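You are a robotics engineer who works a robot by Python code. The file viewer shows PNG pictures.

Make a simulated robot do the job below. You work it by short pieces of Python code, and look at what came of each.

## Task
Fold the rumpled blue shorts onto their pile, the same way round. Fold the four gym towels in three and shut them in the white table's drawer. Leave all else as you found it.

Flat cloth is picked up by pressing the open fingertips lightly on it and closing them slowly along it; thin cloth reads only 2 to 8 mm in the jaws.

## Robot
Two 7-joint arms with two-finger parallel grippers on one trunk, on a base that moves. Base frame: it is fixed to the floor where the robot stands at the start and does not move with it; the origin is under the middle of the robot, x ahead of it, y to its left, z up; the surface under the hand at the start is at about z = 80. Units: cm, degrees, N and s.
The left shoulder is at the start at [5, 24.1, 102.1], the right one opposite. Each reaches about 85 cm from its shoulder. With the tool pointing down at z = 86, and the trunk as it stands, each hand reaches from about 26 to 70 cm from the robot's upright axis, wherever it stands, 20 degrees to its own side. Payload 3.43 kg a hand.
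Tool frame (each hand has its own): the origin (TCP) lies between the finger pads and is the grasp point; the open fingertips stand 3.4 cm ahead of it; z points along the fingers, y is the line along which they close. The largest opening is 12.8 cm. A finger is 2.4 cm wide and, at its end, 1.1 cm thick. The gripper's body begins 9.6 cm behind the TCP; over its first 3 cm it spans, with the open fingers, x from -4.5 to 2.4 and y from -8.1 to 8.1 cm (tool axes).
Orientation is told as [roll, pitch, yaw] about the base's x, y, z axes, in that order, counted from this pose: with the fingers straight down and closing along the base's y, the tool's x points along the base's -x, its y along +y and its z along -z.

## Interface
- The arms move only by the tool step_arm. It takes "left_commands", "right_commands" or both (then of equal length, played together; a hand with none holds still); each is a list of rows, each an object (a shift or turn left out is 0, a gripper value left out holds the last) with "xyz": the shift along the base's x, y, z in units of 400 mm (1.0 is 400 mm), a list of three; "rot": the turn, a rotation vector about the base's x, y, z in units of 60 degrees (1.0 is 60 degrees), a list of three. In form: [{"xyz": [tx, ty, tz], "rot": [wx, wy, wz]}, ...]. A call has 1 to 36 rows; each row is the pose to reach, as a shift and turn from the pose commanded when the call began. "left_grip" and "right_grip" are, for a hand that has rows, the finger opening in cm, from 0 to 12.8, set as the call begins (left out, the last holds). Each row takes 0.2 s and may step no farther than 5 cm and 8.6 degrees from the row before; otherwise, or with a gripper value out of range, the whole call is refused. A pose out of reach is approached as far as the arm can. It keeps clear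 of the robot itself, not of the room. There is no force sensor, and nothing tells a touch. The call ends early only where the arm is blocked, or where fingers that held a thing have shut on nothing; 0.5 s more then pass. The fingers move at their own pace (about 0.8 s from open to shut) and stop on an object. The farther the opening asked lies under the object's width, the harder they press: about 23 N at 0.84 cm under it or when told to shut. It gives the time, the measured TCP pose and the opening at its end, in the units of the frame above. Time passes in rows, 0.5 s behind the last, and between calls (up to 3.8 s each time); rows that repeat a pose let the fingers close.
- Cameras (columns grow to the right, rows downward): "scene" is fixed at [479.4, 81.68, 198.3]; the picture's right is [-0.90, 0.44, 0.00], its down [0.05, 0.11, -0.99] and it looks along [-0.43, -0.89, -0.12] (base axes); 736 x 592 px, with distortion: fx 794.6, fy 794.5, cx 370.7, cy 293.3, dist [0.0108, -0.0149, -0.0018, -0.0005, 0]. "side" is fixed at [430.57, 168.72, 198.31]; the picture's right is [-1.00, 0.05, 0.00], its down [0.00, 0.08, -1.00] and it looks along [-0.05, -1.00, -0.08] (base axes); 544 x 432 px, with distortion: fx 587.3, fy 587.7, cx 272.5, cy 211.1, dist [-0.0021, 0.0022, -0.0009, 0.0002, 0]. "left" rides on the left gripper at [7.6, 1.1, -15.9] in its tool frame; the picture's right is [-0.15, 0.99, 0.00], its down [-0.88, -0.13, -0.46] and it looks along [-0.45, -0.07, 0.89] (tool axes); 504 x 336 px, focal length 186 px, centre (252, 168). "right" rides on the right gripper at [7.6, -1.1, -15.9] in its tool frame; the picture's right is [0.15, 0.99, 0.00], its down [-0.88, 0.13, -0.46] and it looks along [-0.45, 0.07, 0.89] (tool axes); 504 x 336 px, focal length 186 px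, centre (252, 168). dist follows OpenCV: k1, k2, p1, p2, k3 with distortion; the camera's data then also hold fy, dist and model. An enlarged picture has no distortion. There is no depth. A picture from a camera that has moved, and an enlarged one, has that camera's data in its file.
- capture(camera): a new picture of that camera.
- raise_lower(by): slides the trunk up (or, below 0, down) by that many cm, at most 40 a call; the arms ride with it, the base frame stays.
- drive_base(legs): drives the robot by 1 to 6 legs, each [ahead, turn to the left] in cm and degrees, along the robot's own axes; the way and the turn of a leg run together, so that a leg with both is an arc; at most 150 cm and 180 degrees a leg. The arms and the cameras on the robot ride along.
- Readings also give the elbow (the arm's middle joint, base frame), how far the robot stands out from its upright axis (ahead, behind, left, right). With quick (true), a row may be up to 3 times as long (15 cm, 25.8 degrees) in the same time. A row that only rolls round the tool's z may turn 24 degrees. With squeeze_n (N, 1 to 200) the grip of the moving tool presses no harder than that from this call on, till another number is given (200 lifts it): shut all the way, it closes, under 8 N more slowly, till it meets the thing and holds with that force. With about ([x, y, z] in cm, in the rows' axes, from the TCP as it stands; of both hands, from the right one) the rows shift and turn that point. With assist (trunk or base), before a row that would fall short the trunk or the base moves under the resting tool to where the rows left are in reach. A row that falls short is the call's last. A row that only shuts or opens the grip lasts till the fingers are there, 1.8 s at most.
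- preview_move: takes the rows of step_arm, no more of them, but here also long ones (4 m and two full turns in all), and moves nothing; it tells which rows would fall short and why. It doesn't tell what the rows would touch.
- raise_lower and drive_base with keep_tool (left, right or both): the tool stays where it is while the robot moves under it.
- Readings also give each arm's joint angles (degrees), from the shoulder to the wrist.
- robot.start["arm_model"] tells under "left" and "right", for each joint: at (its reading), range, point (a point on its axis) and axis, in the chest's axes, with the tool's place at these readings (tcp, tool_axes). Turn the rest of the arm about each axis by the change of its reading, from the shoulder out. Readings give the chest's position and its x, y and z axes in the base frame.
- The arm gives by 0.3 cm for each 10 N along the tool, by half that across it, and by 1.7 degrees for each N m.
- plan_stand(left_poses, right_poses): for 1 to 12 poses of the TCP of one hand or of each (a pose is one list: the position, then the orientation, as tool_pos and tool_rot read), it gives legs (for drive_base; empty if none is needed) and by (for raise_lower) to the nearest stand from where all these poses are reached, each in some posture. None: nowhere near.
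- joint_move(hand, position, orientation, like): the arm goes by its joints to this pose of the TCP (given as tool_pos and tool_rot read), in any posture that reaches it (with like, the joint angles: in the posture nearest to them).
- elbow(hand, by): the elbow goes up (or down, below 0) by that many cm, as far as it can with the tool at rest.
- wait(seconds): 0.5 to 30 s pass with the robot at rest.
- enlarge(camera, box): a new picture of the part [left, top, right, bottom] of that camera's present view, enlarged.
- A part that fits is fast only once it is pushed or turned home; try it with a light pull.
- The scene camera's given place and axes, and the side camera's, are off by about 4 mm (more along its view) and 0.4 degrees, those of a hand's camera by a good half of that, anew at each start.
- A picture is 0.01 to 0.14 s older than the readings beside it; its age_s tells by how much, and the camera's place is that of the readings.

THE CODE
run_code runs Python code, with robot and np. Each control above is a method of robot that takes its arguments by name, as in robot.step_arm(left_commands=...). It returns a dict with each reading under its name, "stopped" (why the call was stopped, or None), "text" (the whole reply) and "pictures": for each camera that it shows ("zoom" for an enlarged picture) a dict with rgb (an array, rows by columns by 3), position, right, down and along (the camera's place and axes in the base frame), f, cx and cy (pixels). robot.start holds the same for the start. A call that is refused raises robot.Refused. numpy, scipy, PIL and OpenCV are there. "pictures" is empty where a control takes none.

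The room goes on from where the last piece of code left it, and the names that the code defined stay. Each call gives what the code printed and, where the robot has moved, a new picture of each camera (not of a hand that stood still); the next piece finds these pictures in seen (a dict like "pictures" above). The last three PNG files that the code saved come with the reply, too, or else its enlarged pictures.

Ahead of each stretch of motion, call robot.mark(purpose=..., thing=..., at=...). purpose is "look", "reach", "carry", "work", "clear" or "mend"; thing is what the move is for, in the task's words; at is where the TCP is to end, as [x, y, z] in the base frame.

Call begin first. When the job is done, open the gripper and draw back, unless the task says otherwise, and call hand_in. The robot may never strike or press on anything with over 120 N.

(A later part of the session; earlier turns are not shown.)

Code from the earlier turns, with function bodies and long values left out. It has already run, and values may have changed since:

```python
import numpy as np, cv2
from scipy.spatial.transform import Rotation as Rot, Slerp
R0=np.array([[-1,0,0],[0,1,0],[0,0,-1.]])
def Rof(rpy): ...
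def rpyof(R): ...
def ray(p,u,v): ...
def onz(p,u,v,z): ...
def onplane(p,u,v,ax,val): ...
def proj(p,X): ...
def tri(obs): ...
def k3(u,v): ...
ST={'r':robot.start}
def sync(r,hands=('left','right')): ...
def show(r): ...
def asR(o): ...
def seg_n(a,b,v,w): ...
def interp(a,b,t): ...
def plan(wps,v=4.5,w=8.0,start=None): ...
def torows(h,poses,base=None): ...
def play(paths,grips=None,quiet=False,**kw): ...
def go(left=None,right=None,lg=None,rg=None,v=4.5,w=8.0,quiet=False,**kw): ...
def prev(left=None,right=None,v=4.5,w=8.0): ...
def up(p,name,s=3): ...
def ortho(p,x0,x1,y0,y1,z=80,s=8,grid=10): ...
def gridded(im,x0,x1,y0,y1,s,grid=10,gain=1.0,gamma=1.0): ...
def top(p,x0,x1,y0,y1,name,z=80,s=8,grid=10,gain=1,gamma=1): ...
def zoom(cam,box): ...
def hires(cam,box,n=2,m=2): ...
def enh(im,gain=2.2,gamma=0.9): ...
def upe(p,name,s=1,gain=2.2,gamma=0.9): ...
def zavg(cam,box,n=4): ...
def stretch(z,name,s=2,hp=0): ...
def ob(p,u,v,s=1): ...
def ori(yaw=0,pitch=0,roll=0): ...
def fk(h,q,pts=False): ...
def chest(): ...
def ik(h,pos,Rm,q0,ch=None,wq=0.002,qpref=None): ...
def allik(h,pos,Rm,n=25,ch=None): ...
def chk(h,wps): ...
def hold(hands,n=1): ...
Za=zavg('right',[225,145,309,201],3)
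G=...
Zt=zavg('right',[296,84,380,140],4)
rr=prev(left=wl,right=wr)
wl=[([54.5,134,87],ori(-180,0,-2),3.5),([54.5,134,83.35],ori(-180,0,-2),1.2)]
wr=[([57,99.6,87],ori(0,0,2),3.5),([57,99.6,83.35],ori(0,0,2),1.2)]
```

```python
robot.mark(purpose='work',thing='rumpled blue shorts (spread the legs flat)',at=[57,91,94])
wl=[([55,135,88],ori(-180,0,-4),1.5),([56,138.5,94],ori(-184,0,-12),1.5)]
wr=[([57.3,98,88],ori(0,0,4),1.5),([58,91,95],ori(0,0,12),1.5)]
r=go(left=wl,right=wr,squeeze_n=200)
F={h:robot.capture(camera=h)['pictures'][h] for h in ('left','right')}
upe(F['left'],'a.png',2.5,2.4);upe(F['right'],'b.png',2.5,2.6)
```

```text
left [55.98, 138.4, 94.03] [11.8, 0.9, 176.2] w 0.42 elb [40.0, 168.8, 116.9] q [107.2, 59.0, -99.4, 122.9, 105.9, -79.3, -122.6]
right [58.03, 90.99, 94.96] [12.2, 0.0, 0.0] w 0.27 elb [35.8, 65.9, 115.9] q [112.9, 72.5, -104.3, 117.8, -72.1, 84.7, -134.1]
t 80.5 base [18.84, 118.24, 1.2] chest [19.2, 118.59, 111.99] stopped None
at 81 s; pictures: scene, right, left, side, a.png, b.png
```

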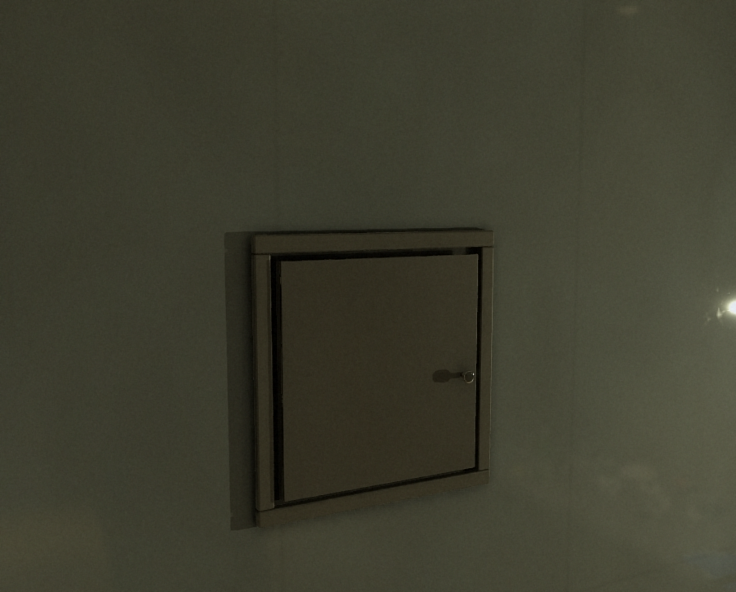

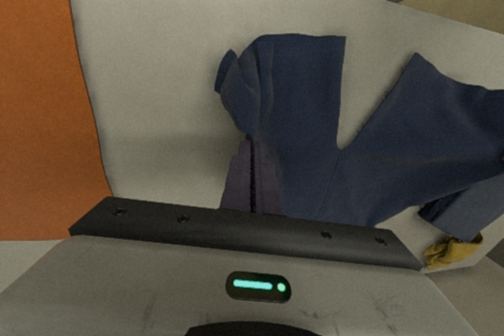

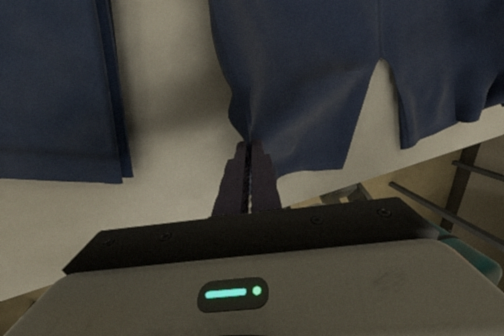

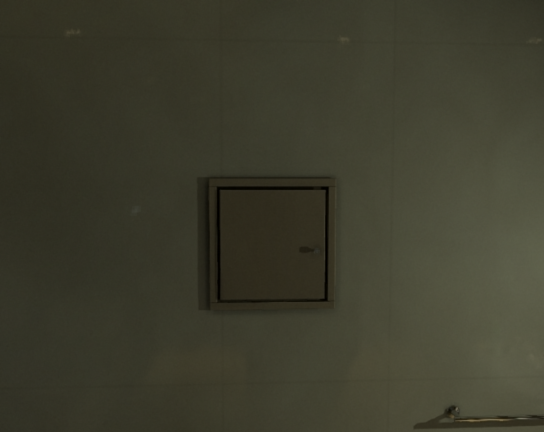

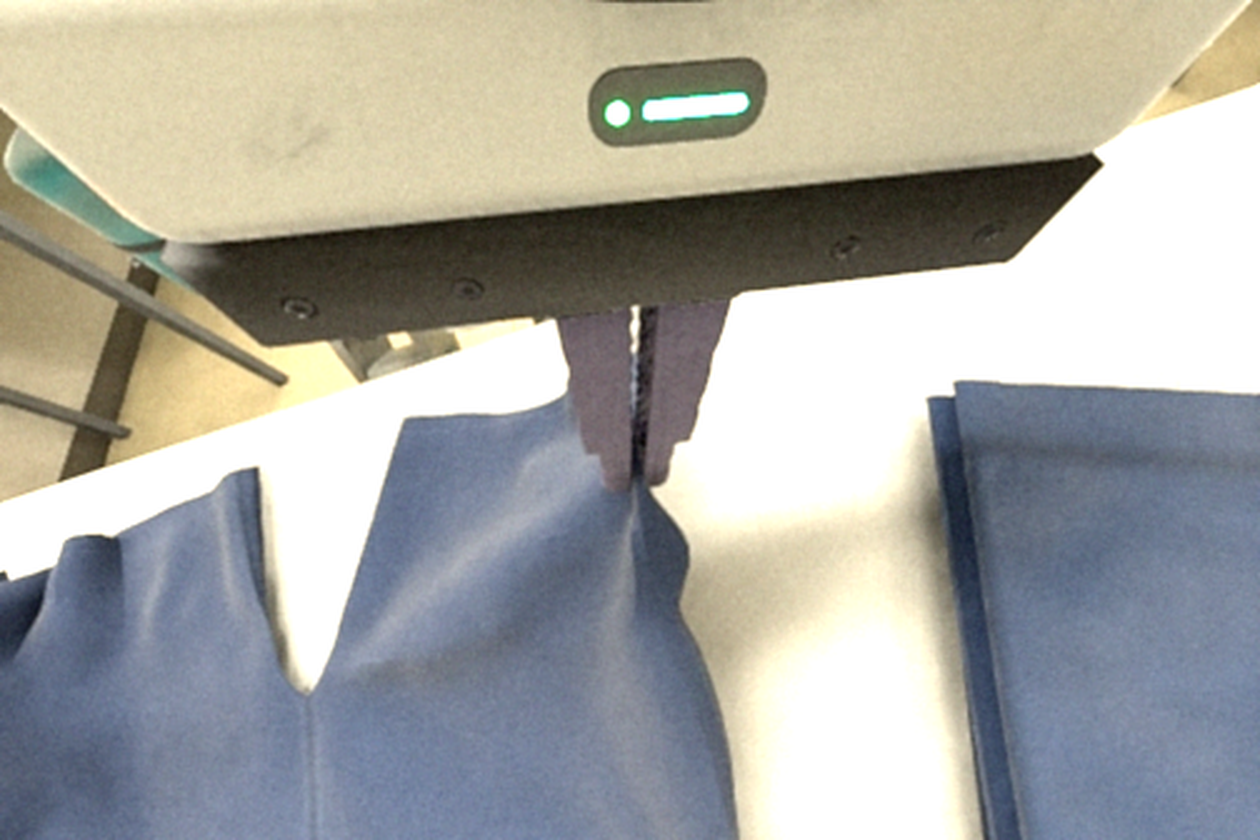

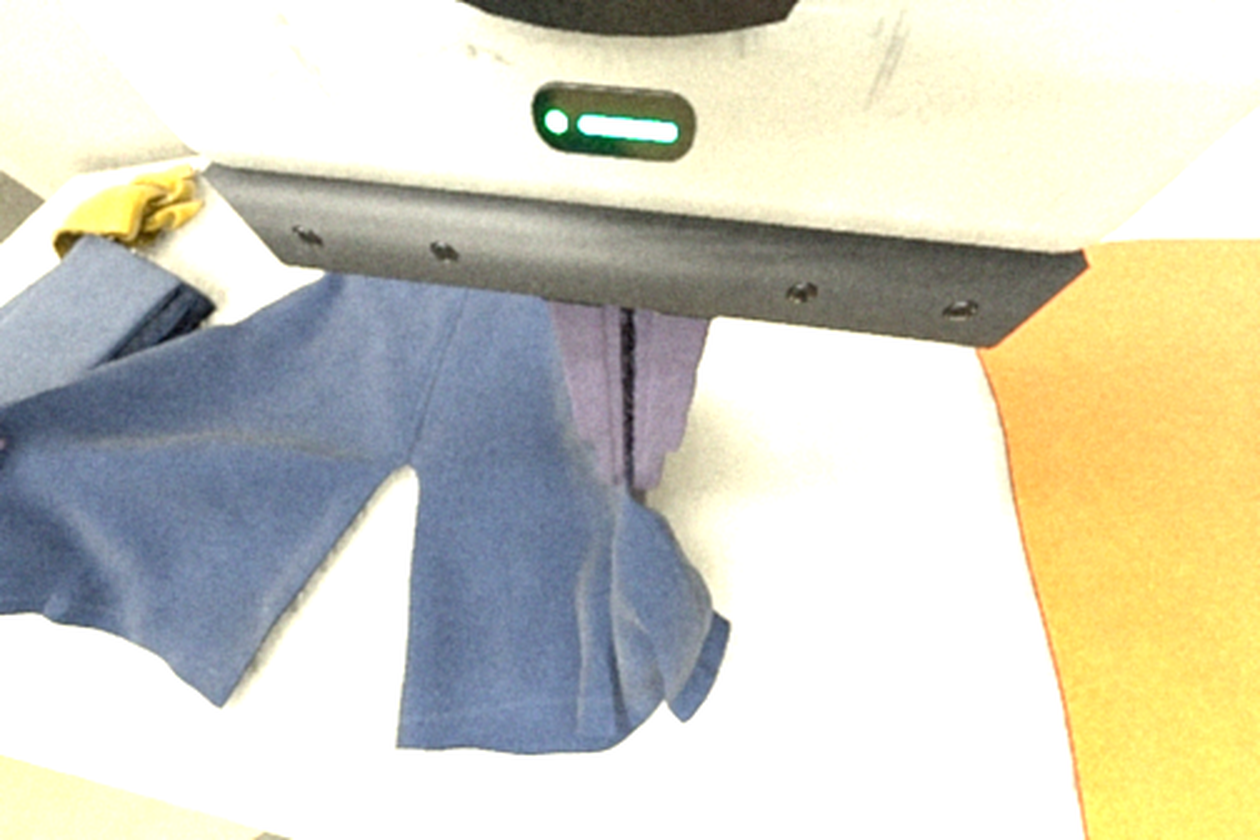

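```python
GL=hires('left',[168,0,504,224],2,2); GR=hires('right',[168,0,504,224],2,2)
top(GL,36,96,80,150,'a.png',z=80.5,s=16,grid=5,gain=2.6);top(GR,36,96,80,150,'b.png',z=80.5,s=16,grid=5,gain=2.6)
Zq=hires('right',[190,24,316,150],2,3); upe(Zq,'c.png',1.1,3)
```

```text
at 81 s; pictures: a.png, b.png, c.png
```

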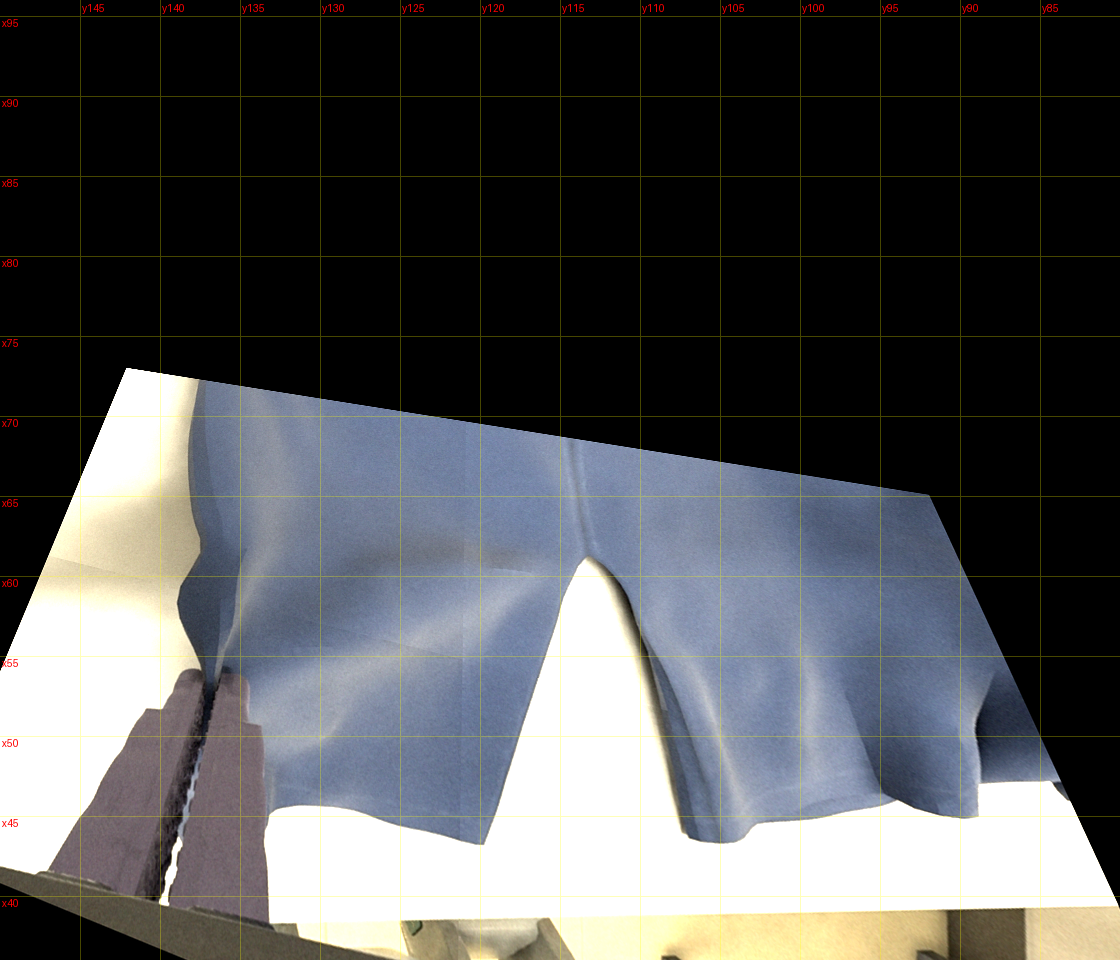

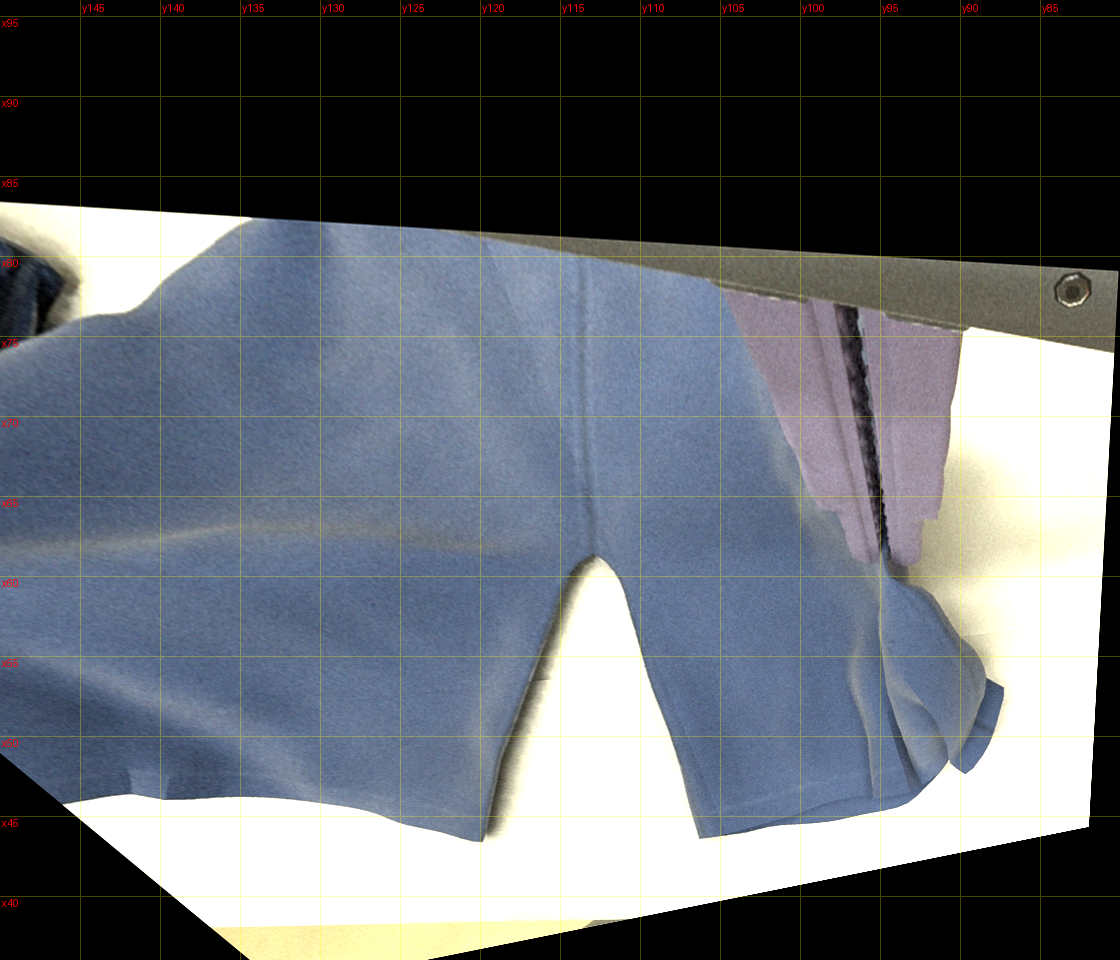

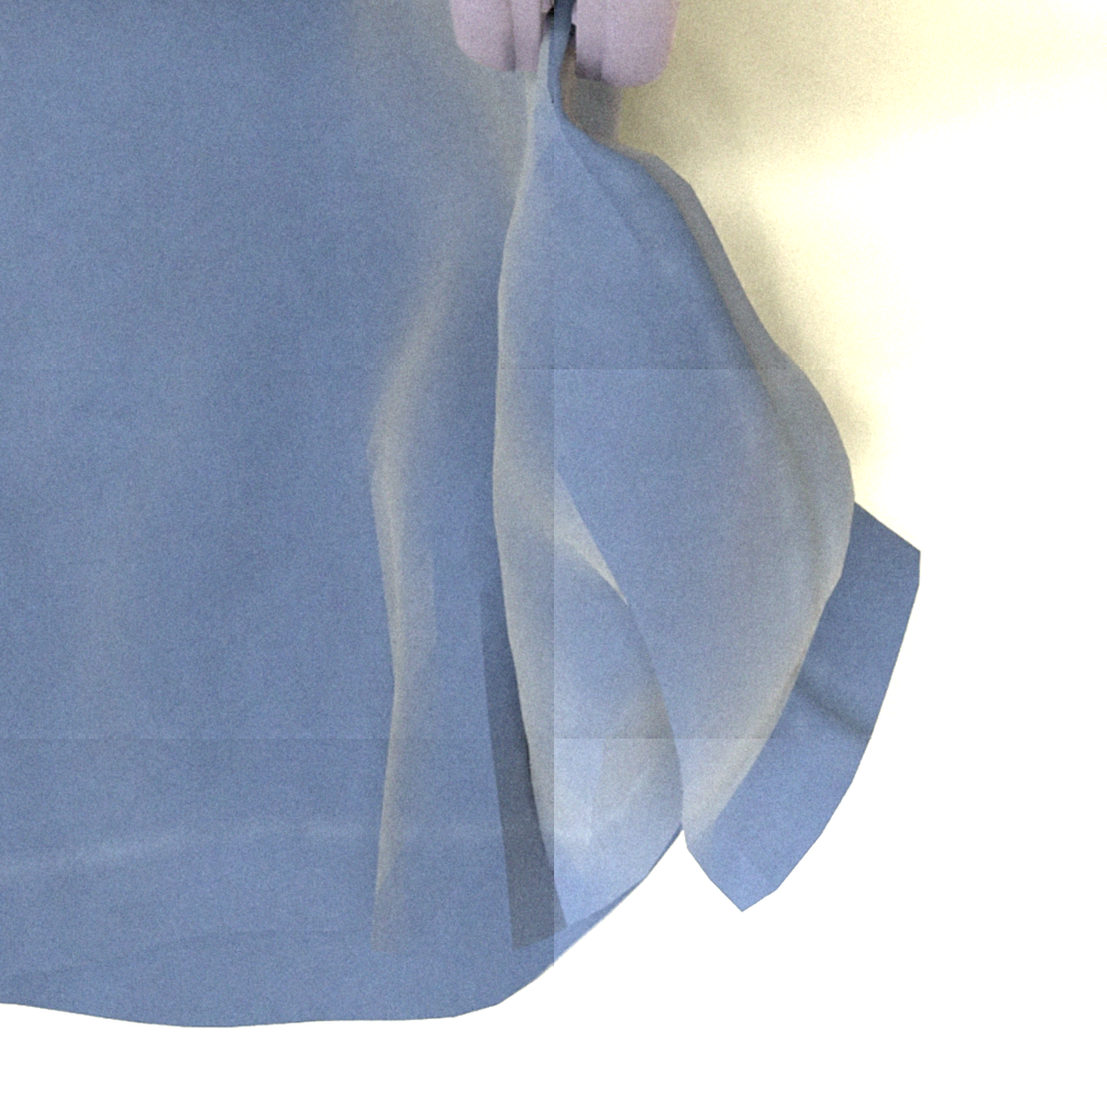

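```python
wl=[([56,139.6,88],ori(-184,0,-8),1.5),([55.5,140,84.3],ori(-184,0,-4),1.2)]
wr=[([58.5,88.8,89],ori(3,0,8),1.5),([58.5,88,84.3],ori(5,0,4),1.2)]
r=go(left=wl,right=wr,quiet=True)
robot.mark(purpose='clear',thing='rumpled blue shorts',at=[62,92,112])
r=play(hold(['left','right'],1),{'left':4,'right':4},quiet=True)
wl=[([55.5,140.5,90],ori(-184,0,-4),2),([82,125,108],ori(-180,-12,0))]
wr=[([58.5,87.5,90],ori(5,0,4),2),([52,88,106],ori(0,0,0))]
chk('left',wl);chk('right',wr)
r=go(left=wl,right=wr,lg=8,rg=8)
GL=hires('left',[84,0,504,224],3,2); GR=hires('right',[168,0,504,224],2,2)
top(GL,36,98,80,150,'a.png',z=80.5,s=16,grid=5,gain=2.4);top(GR,36,98,80,150,'b.png',z=80.5,s=16,grid=5,gain=2.6)
```

```text
left [ 55.5 140.5  90. ] [ 106.   57. -105.  125.   98.  -81. -120.] 0.0 [ 41. 168. 116.]
left [ 82 125 108] [ 112.   -2.  -98.   34.  103.  -94. -145.] 0.01 [ 52. 140. 123.]
right [58.5 87.5 90. ] [ 109.   72. -109.  118.  -82.   84. -140.] 0.0 [ 36.  66. 115.]
right [ 52  88 106] [ 130.   72.  -97.  122.  -63.  109. -125.] 0.0 [ 34.  66. 119.]
left [81.92, 124.87, 108.03] [0.0, 11.7, 179.8] w 8.02 elb [52.6, 140.3, 123.1] q [111.4, -2.2, -95.4, 33.7, 100.4, -94.7, -145.5]
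right [51.99, 87.98, 106.02] [-0.2, 0.1, 0.1] w 7.94 elb [34.4, 66.0, 119.4] q [130.6, 71.7, -98.8, 121.8, -62.8, 108.4, -125.2]
t 87.8 base [18.84, 118.24, 1.2] chest [19.17, 118.6, 112.05] stopped None
at 88 s; pictures: scene, right, left, side, a.png, b.png
```

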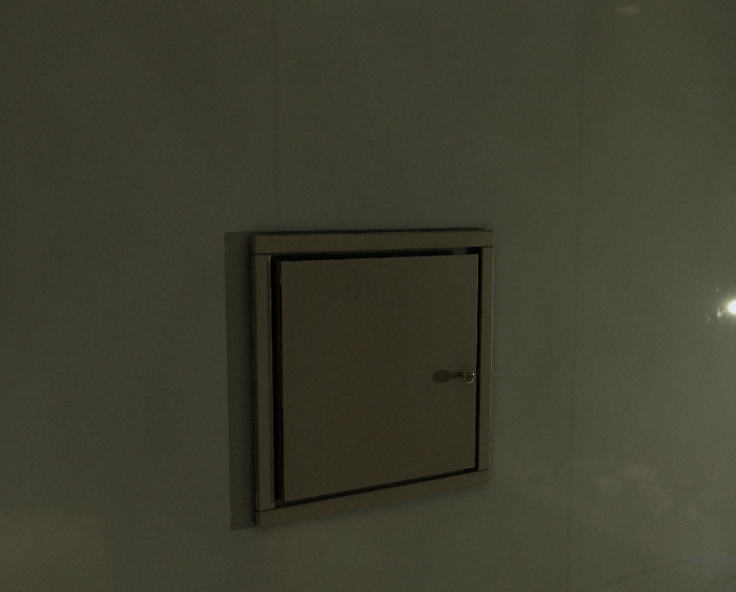

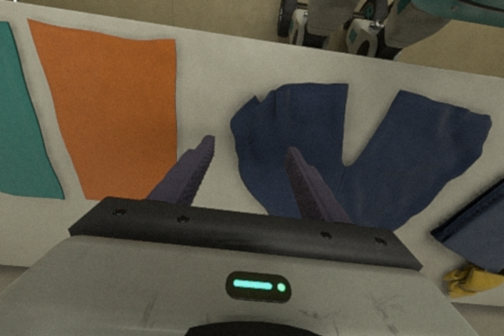

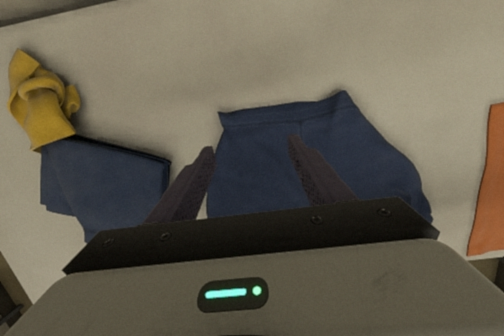

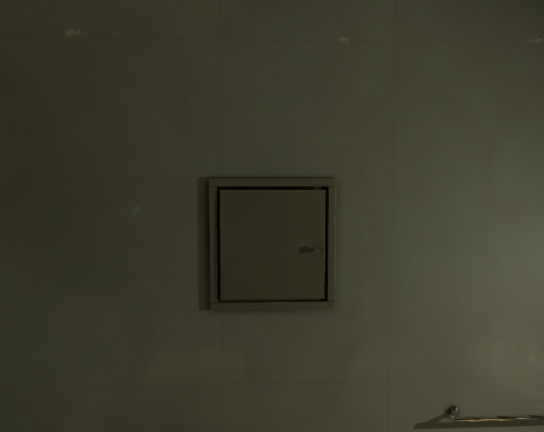

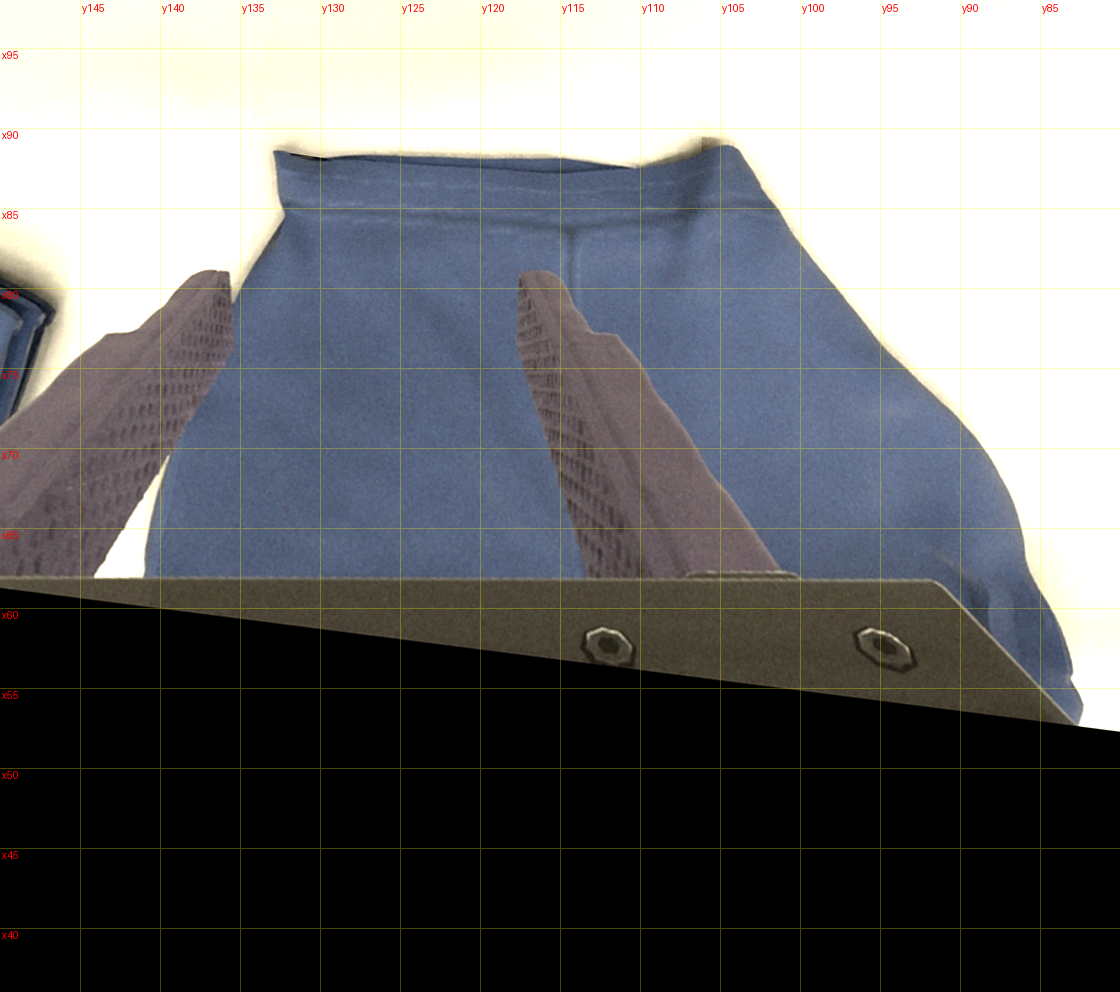

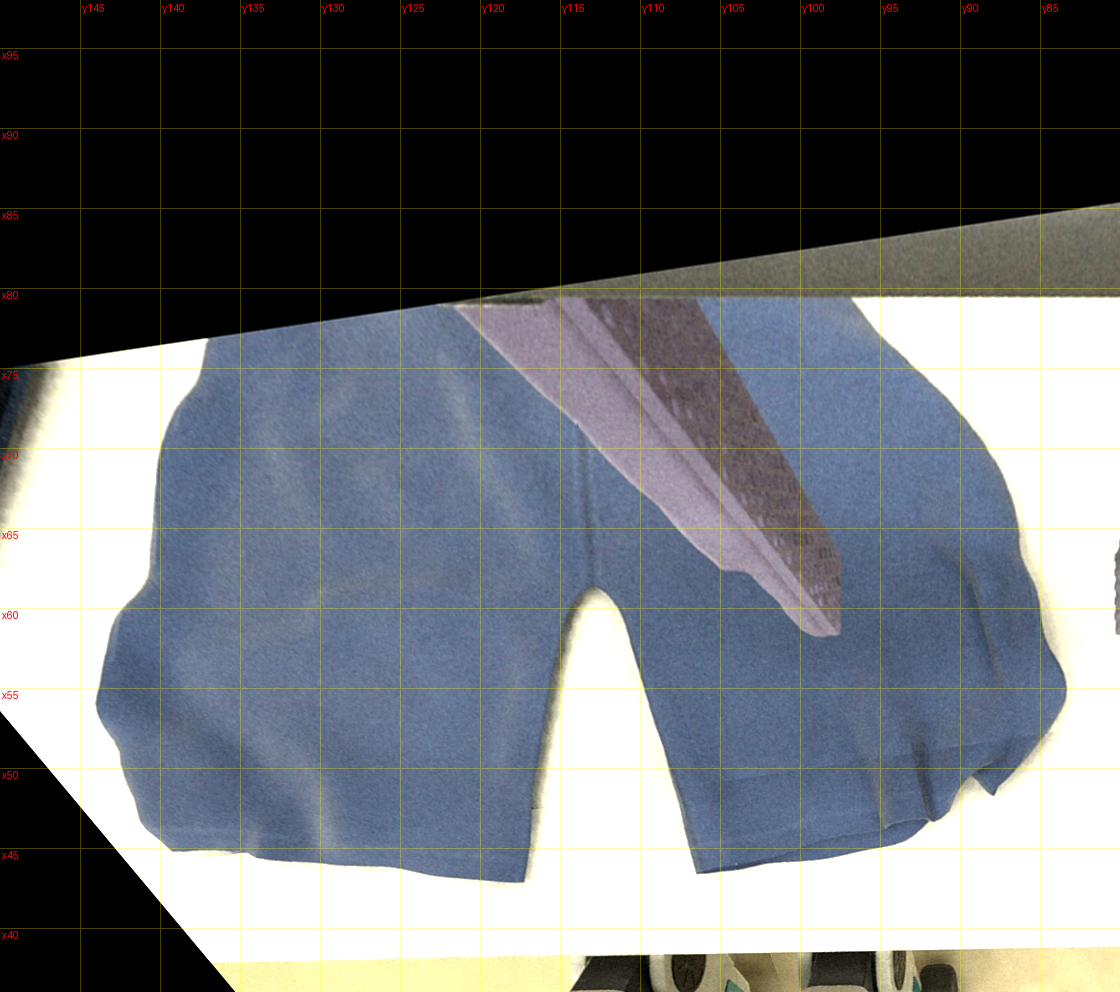

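```python
Zq=zavg('right',[218,78,302,134],3); upe(Zq,'a.png',2.2,3.2)
Zq2=zavg('right',[420,96,504,152],3); upe(Zq2,'b.png',2.2,3.2)
Zq3=zavg('left',[310,84,394,140],3); upe(Zq3,'c.png',2.2,2.8)
```

```text
at 88 s; pictures: a.png, b.png, c.png
```

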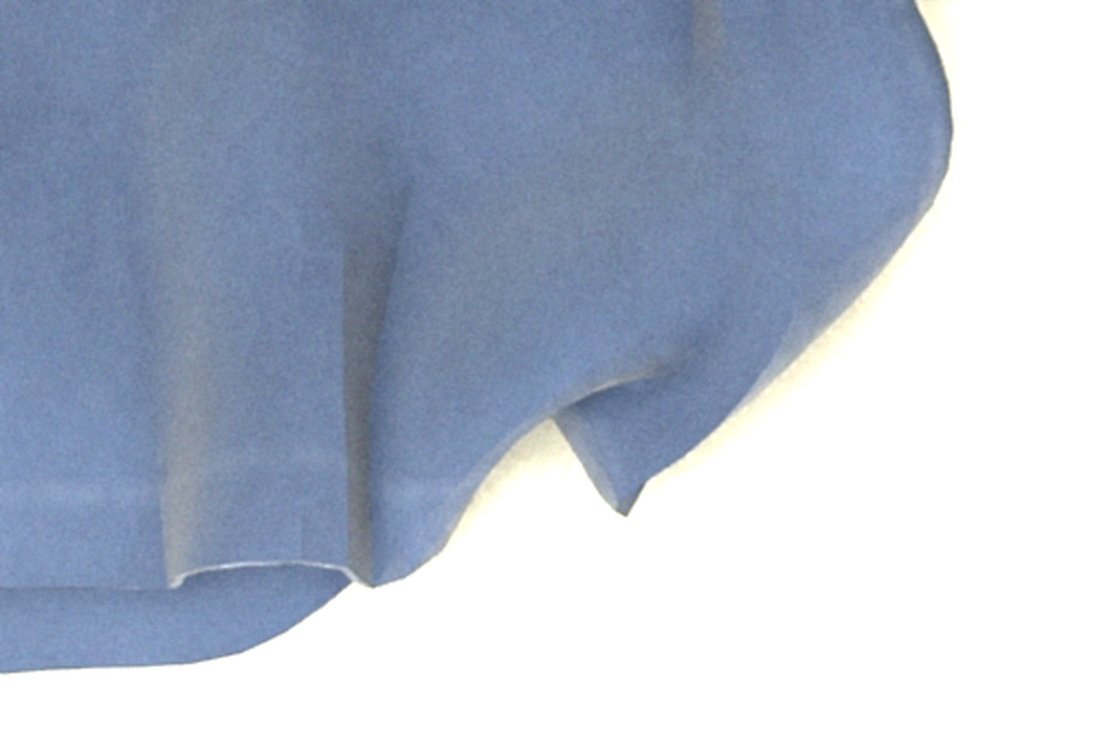

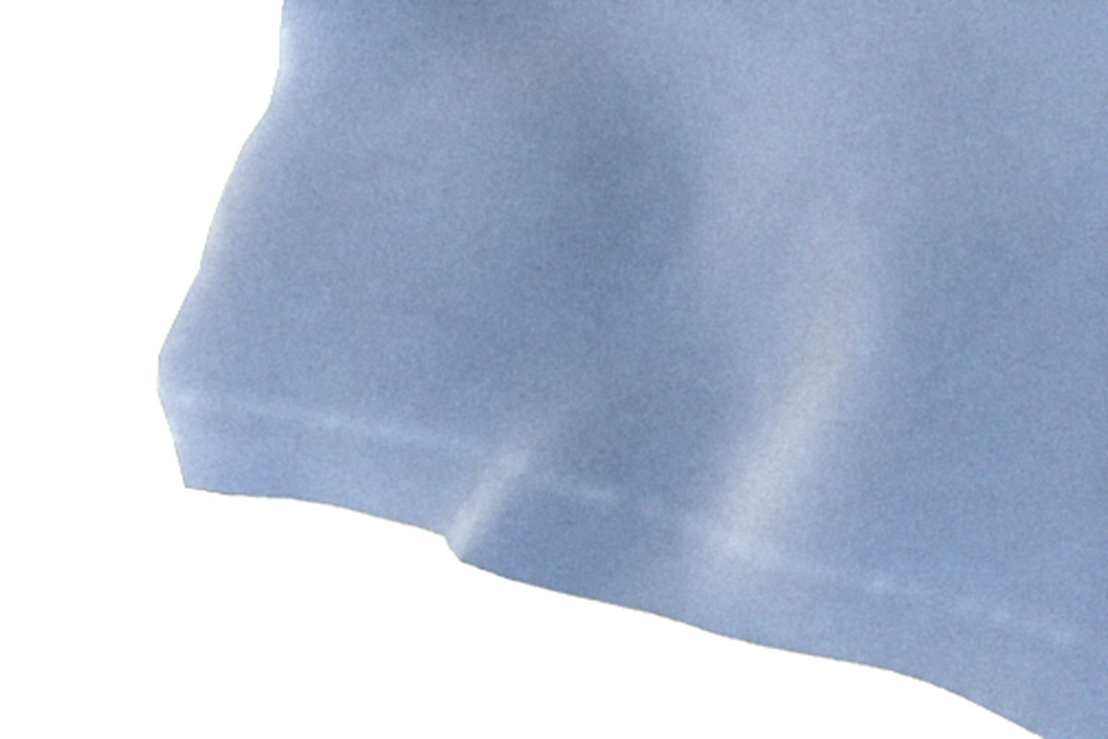

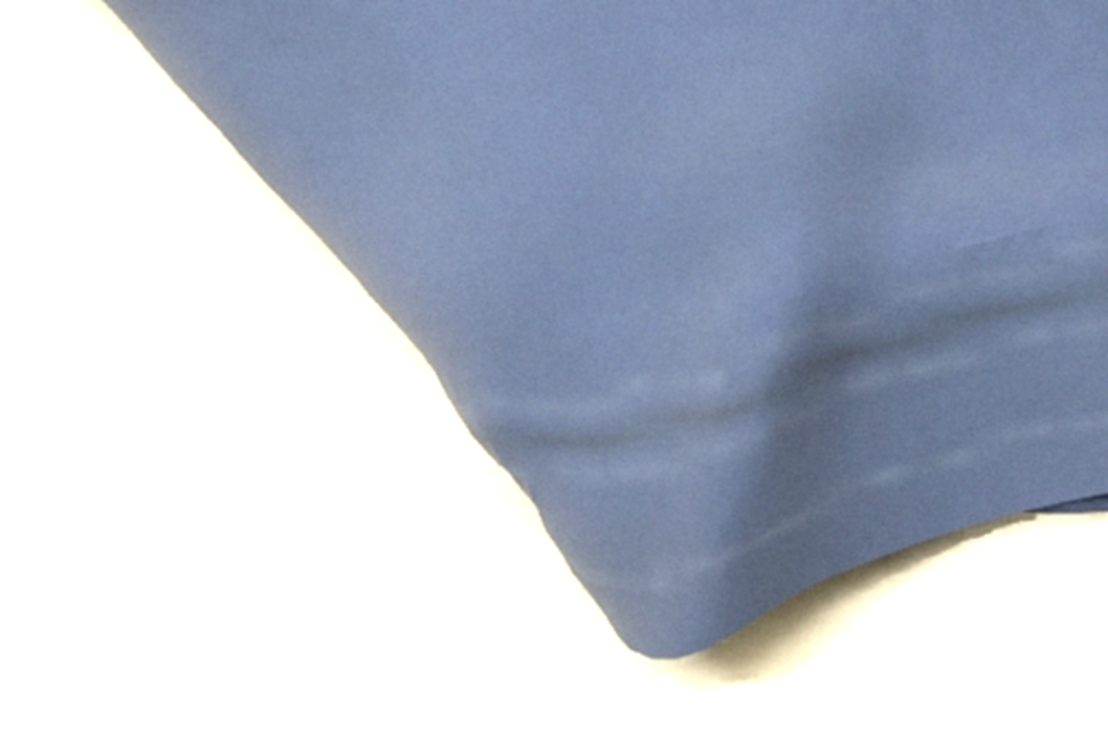

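```python
def oritilt(yaw,tilt,side=0):
    """closing axis level: tilt about the hand's own closing axis (tilt>0: fingers point along heading 'yaw'), side: small roll"""
    return Rot.from_euler('z',yaw,degrees=True).as_matrix()@Rot.from_euler('y',-tilt,degrees=True).as_matrix()@Rot.from_euler('x',side,degrees=True).as_matrix()@R0
FLIP=Rot.from_euler('z',180,degrees=True).as_matrix()
ql=np.array(ST['r']['left_joint angles'],float)
for yaw in (-40,-55,-70):
  for tilt in (15,25,35):
    for fl in (0,1):
        Rm=oritilt(yaw,tilt)@(FLIP if fl else np.eye(3))
        q,e,el=ik('left',[49.5,90,83.2],Rm,[90,-10,-90,70,90,-80,-100 if fl else 60]); print(yaw,tilt,fl,q.round(),round(e,2),el.round())
for yaw,tilt in ((0,25),(20,30),(30,30),(30,40)):
    q,e,el=ik('right',[86,131,85],oritilt(yaw,tilt),[90,-10,-90,40,-90,70,-130]); print('R',yaw,tilt,q.round(),round(e,2),el.round())
```

```text
-40 15 0 [ 72. -20. -90.  85.  59. -80.  63.] 5.85 [ 51. 131. 103.]
-40 15 1 [  72.  -20.  -90.   85.   59.  -80. -117.] 5.85 [ 51. 131. 103.]
-40 25 0 [ 66. -20. -90.  89.  44. -82.  65.] 4.34 [ 50. 131. 100.]
-40 25 1 [  66.  -20.  -90.   89.   44.  -82. -115.] 4.34 [ 50. 131. 100.]
-40 35 0 [ 57. -20. -90.  93.  26. -84.  65.] 2.92 [ 48. 131.  96.]
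-40 35 1 [  57.  -20.  -90.   93.   26.  -84. -115.] 2.92 [ 48. 131.  96.]
-55 15 0 [ 73. -20. -90.  83.  62. -77.  47.] 4.9 [ 51. 131. 104.]
-55 15 1 [  73.  -20.  -90.   83.   62.  -77. -133.] 4.9 [ 51. 131. 104.]
-55 25 0 [ 68. -20. -90.  87.  50. -77.  50.] 2.72 [ 50. 131. 101.]
-55 25 1 [  68.  -20.  -90.   87.   50.  -77. -130.] 2.72 [ 50. 131. 101.]
-55 35 0 [ 61. -20. -90.  90.  35. -77.  52.] 0.67 [ 49. 131.  98.]
-55 35 1 [  61.  -20.  -90.   90.   35.  -77. -128.] 0.67 [ 49. 131.  98.]
-70 15 0 [ 74. -20. -90.  81.  66. -75.  30.] 4.21 [ 51. 131. 104.]
-70 15 1 [  74.  -20.  -90.   81.   66.  -75. -150.] 4.21 [ 51. 131. 104.]
-70 25 0 [ 70. -20. -90.  84.  57. -72.  33.] 1.5 [ 51. 131. 102.]
-70 25 1 [  70.  -20.  -90.   84.   57.  -72. -147.] 1.5 [ 51. 131. 102.]
-70 35 0 [  83.  -19. -103.   89.   58.  -54.   49.] 0.0 [ 52. 131. 108.]
-70 35 1 [  86.  -20. -105.   89.   59.  -51. -129.] 0.0 [ 52. 131. 109.]
R 0 25 [  83.  -20.  -90.   27. -115.   67. -127.] 2.4 [ 53. 108. 109.]
R 20 30 [  85.  -18. -100.   28. -101.   56. -147.] 0.0 [ 53. 106. 109.]
R 30 30 [  85.  -14.  -97.   31.  -98.   54. -160.] 0.0 [ 54. 105. 109.]
R 30 40 [  85.   -5. -102.   51. -111.   44. -140.] 0.0 [ 55. 100. 109.]
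at 88 s; pictures: none, as the robot has not moved
```

```python
robot.mark(purpose='reach',thing='blue shorts (right hem corner)',at=[50.9,87.4,83.4])
wl=[([62,130,106],ori(-180,-3,0)),([56,131,105],ori(-180,0,0))]
wr=[([50.9,87.4,87],oritilt(-35,0,3),4),([50.9,87.4,83.45],oritilt(-35,0,3),1.0)]
chk('left',wl);chk('right',wr)
r=go(left=wl,right=wr,rg=4.8,lg=5)
upe(zoom('right',[170,100,338,212]),'a.png',2,3)
```

```text
left [ 62 130 106] [ 118.   29.  -94.   98.  113.  -95. -112.] 0.0 [ 48. 157. 125.]
left [ 56 131 105] [ 120.   35.  -93.  110.  118.  -95. -105.] 0.0 [ 46. 159. 125.]
right [50.9 87.4 87. ] [ 112.   84. -116.  135.  -92.   82.  -93.] 0.0 [ 30.  64. 113.]
right [50.9  87.4  83.45] [ 107.   83. -120.  135.  -97.   77.  -92.] 0.0 [ 31.  64. 113.]
left [55.98, 130.96, 104.95] [0.0, 0.1, 180.0] w 5.02 elb [46.6, 159.3, 124.9] q [119.3, 34.6, -92.2, 110.1, 117.6, -95.1, -105.0]
right [50.92, 87.45, 83.75] [3.3, 0.0, -34.7] w 4.75 elb [30.6, 64.1, 112.5] q [105.8, 83.7, -117.4, 134.7, -96.8, 77.2, -93.0]
t 90.7 base [18.84, 118.24, 1.2] chest [19.13, 118.64, 111.94] stopped None
at 91 s; pictures: scene, right, left, side, a.png
```

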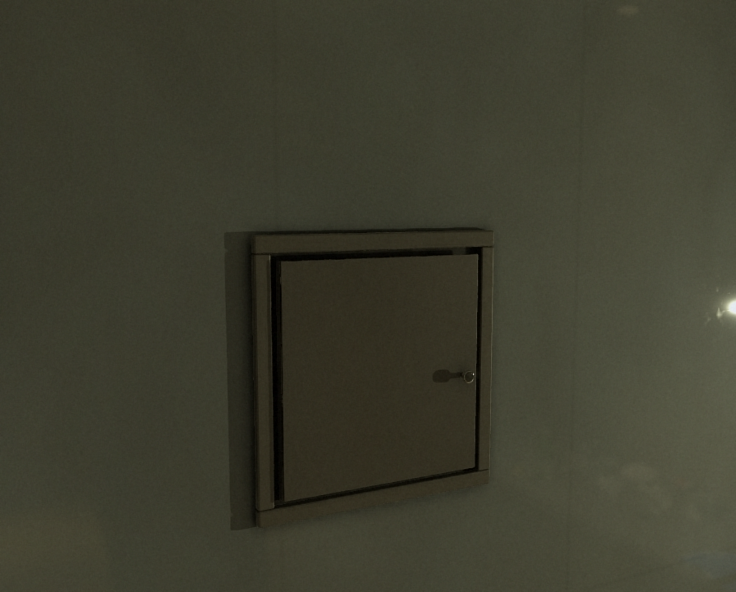

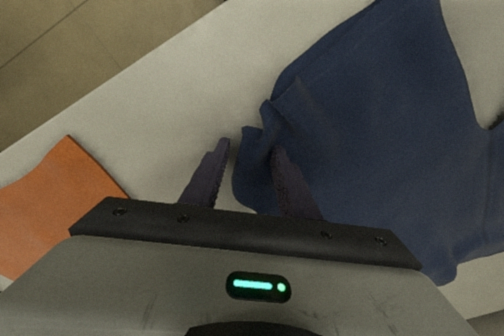

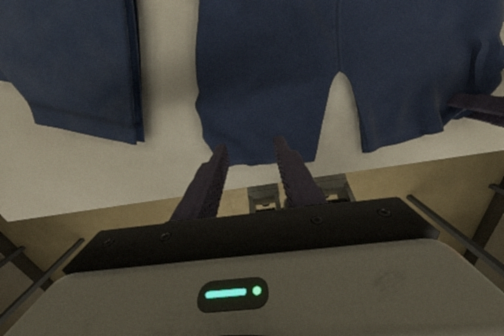

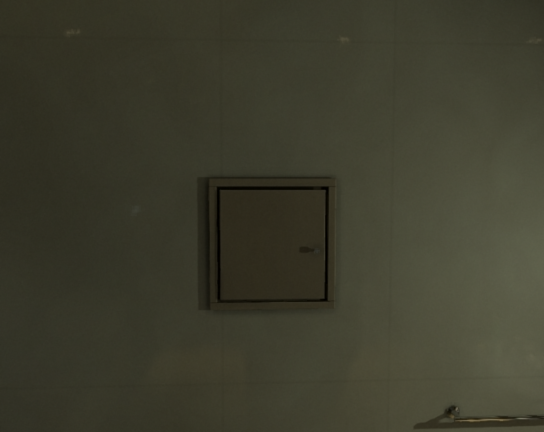

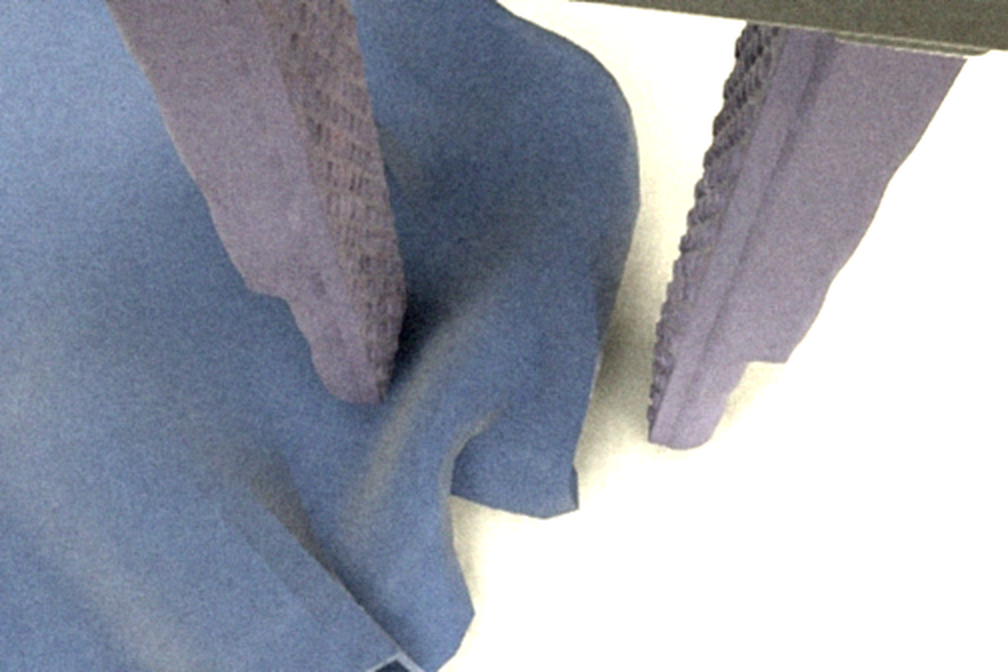

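```python
r=play(hold(['right'],1),{'right':0},squeeze_n=30)
robot.mark(purpose='work',thing='blue shorts (bring the right hem corner to the middle)',at=[49,111,85])
wr=[([50.3,87.6,88],oritilt(-30,0,2),1.5),([49.5,94,95],oritilt(-15,0,0),2.5),([49,103,96],oritilt(0,0,-5),2.5)]
r=go(right=wr,squeeze_n=200)
upe(hires('right',[126,0,378,168],2,2),'a.png',1.2,3);upe(hires('left',[336,28,504,196],2,3),'b.png',1,2.8)
```

```text
left [55.99, 130.99, 104.94] [0.1, 0.1, 179.9] w 5.02 elb [46.6, 159.3, 124.9] q [119.3, 34.6, -92.3, 110.1, 117.6, -95.1, -105.0]
right [51.11, 87.53, 83.9] [3.8, -0.6, -34.8] w 0.61 elb [30.5, 64.1, 112.4] q [105.9, 84.0, -117.2, 135.1, -97.4, 77.0, -92.6]
t 91.7 base [18.84, 118.25, 1.3] chest [19.14, 118.67, 111.95] stopped None
left [56.02, 130.9, 104.95] [0.0, 0.1, 179.9] w 5.02 elb [46.6, 159.3, 125.0] q [119.2, 34.6, -92.3, 110.2, 117.5, -95.1, -105.0]
right [49.0, 103.01, 95.99] [-4.9, -0.1, -0.3] w 0.49 elb [46.3, 75.3, 123.2] q [118.8, 43.1, -102.2, 134.2, -69.6, 86.4, -91.2]
t 94.6 base [18.84, 118.25, 1.2] chest [19.18, 118.58, 112.04] stopped None
at 95 s; pictures: scene, right, side, a.png, b.png
```

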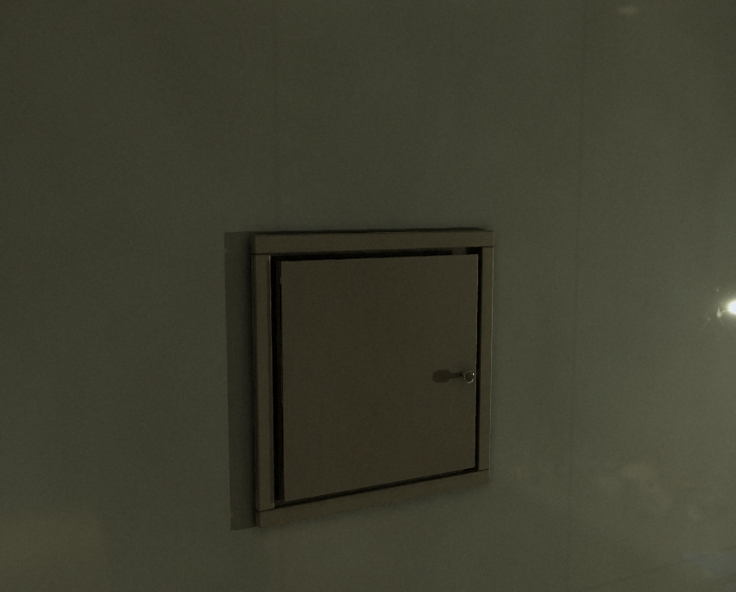

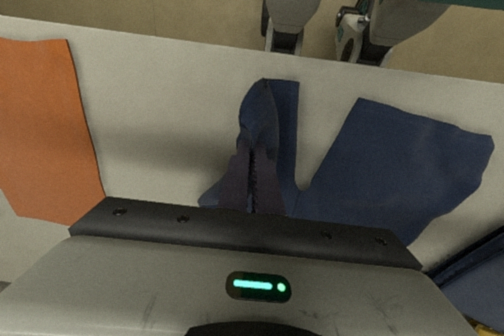

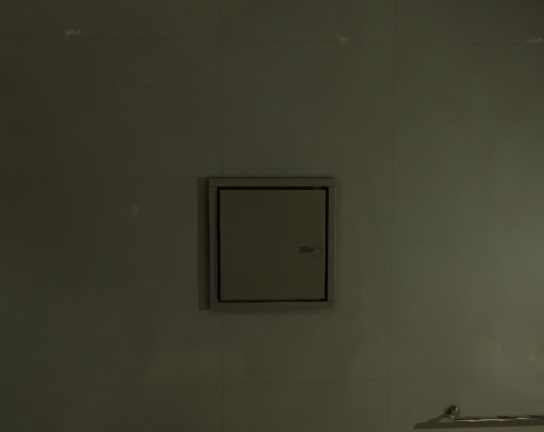

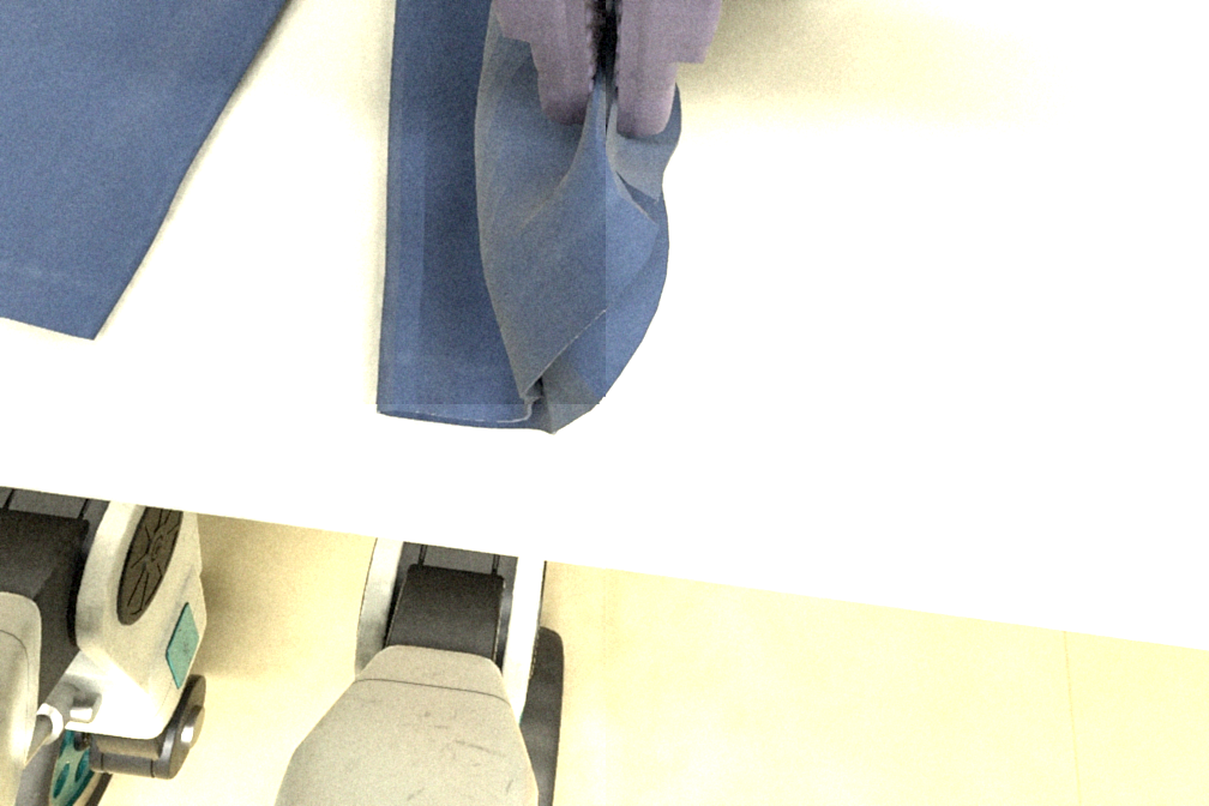

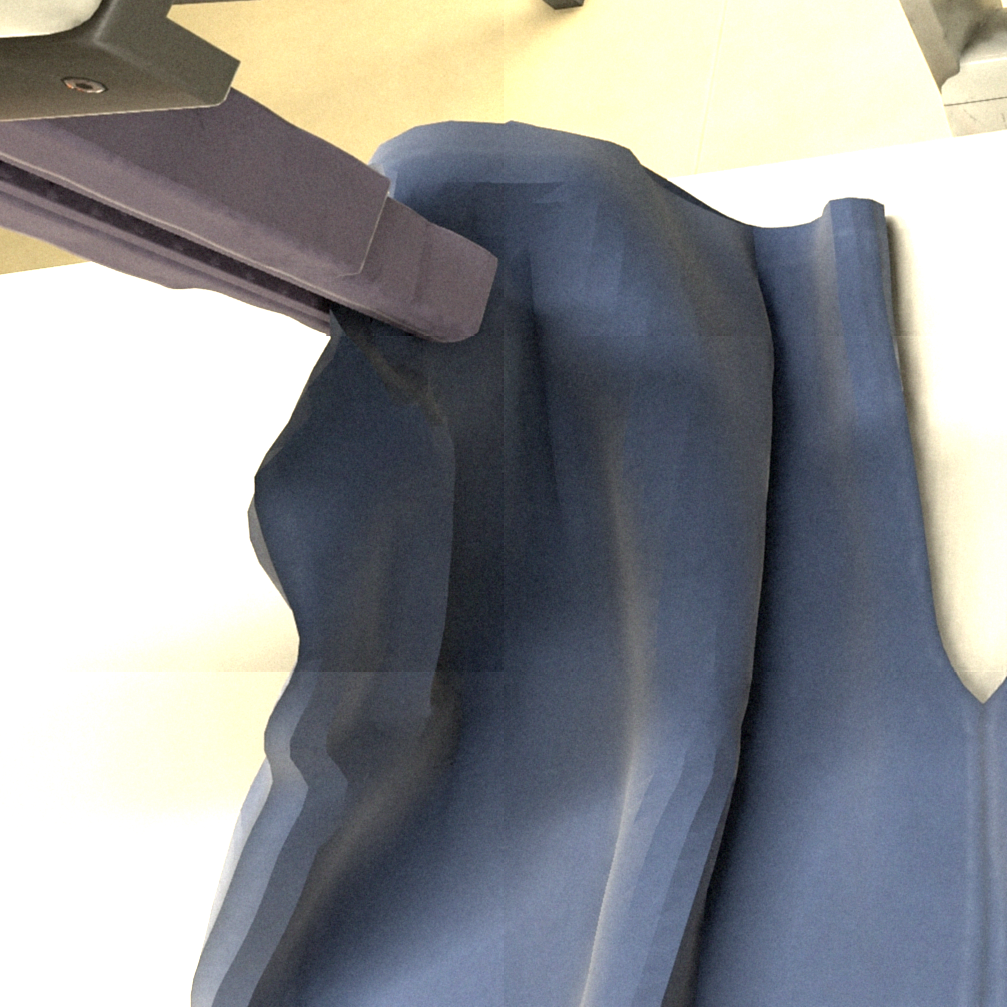

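```python
wr=[([48.5,105,100],oritilt(2,0,-12),2.5),([48,113,98],oritilt(5,0,-22),2.5),([47.5,116.5,91],oritilt(5,0,-25),2),([47.5,114.5,85.2],oritilt(5,0,-22),1.5)]
wl=[([56,136,106],ori(-180,0,-4)),([56,143,106],ori(-180,0,-8)),([56,145,106],ori(-180,0,-10)),([56,145,106],ori(-180,0,-10))]
chk('right',wr)
rr=prev(left=wl,right=wr)
if 'every row' in rr['text']:
    r=go(left=wl,right=wr)
    upe(hires('right',[126,0,378,168],2,2),'a.png',1.2,3);upe(hires('left',[252,0,504,168],2,2),'b.png',1.2,2.8)
```

```text
right [ 48.5 105.  100. ] [124.  33. -99. 128. -61.  93. -90.] 0.0 [ 48.  80. 127.]
right [ 48 113  98] [ 122.    7. -100.  115.  -60.   95.  -84.] 0.0 [ 51.  93. 128.]
right [ 47.5 116.5  91. ] [ 115.   -5. -107.  109.  -66.   90.  -79.] 0.0 [ 53. 100. 124.]
right [ 47.5 114.5  85.2] [ 109.   -2. -114.  114.  -75.   82.  -76.] 0.0 [ 54.  98. 122.]
every row is in reach
left [55.98, 144.86, 105.93] [10.0, 0.1, 179.9] w 5.02 elb [36.9, 170.0, 119.3] q [117.5, 63.5, -89.6, 112.9, 117.9, -99.9, -127.0]
right [47.52, 114.51, 85.29] [-21.9, 0.2, 5.0] w 0.46 elb [53.91, 98.1, 122.0] q [110.2, -1.9, -114.3, 114.1, -73.9, 81.0, -77.0]
t 98.6 base [18.84, 118.25, 1.2] chest [19.16, 118.61, 112.04] stopped None
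at 99 s; pictures: scene, right, left, side, a.png, b.png
```

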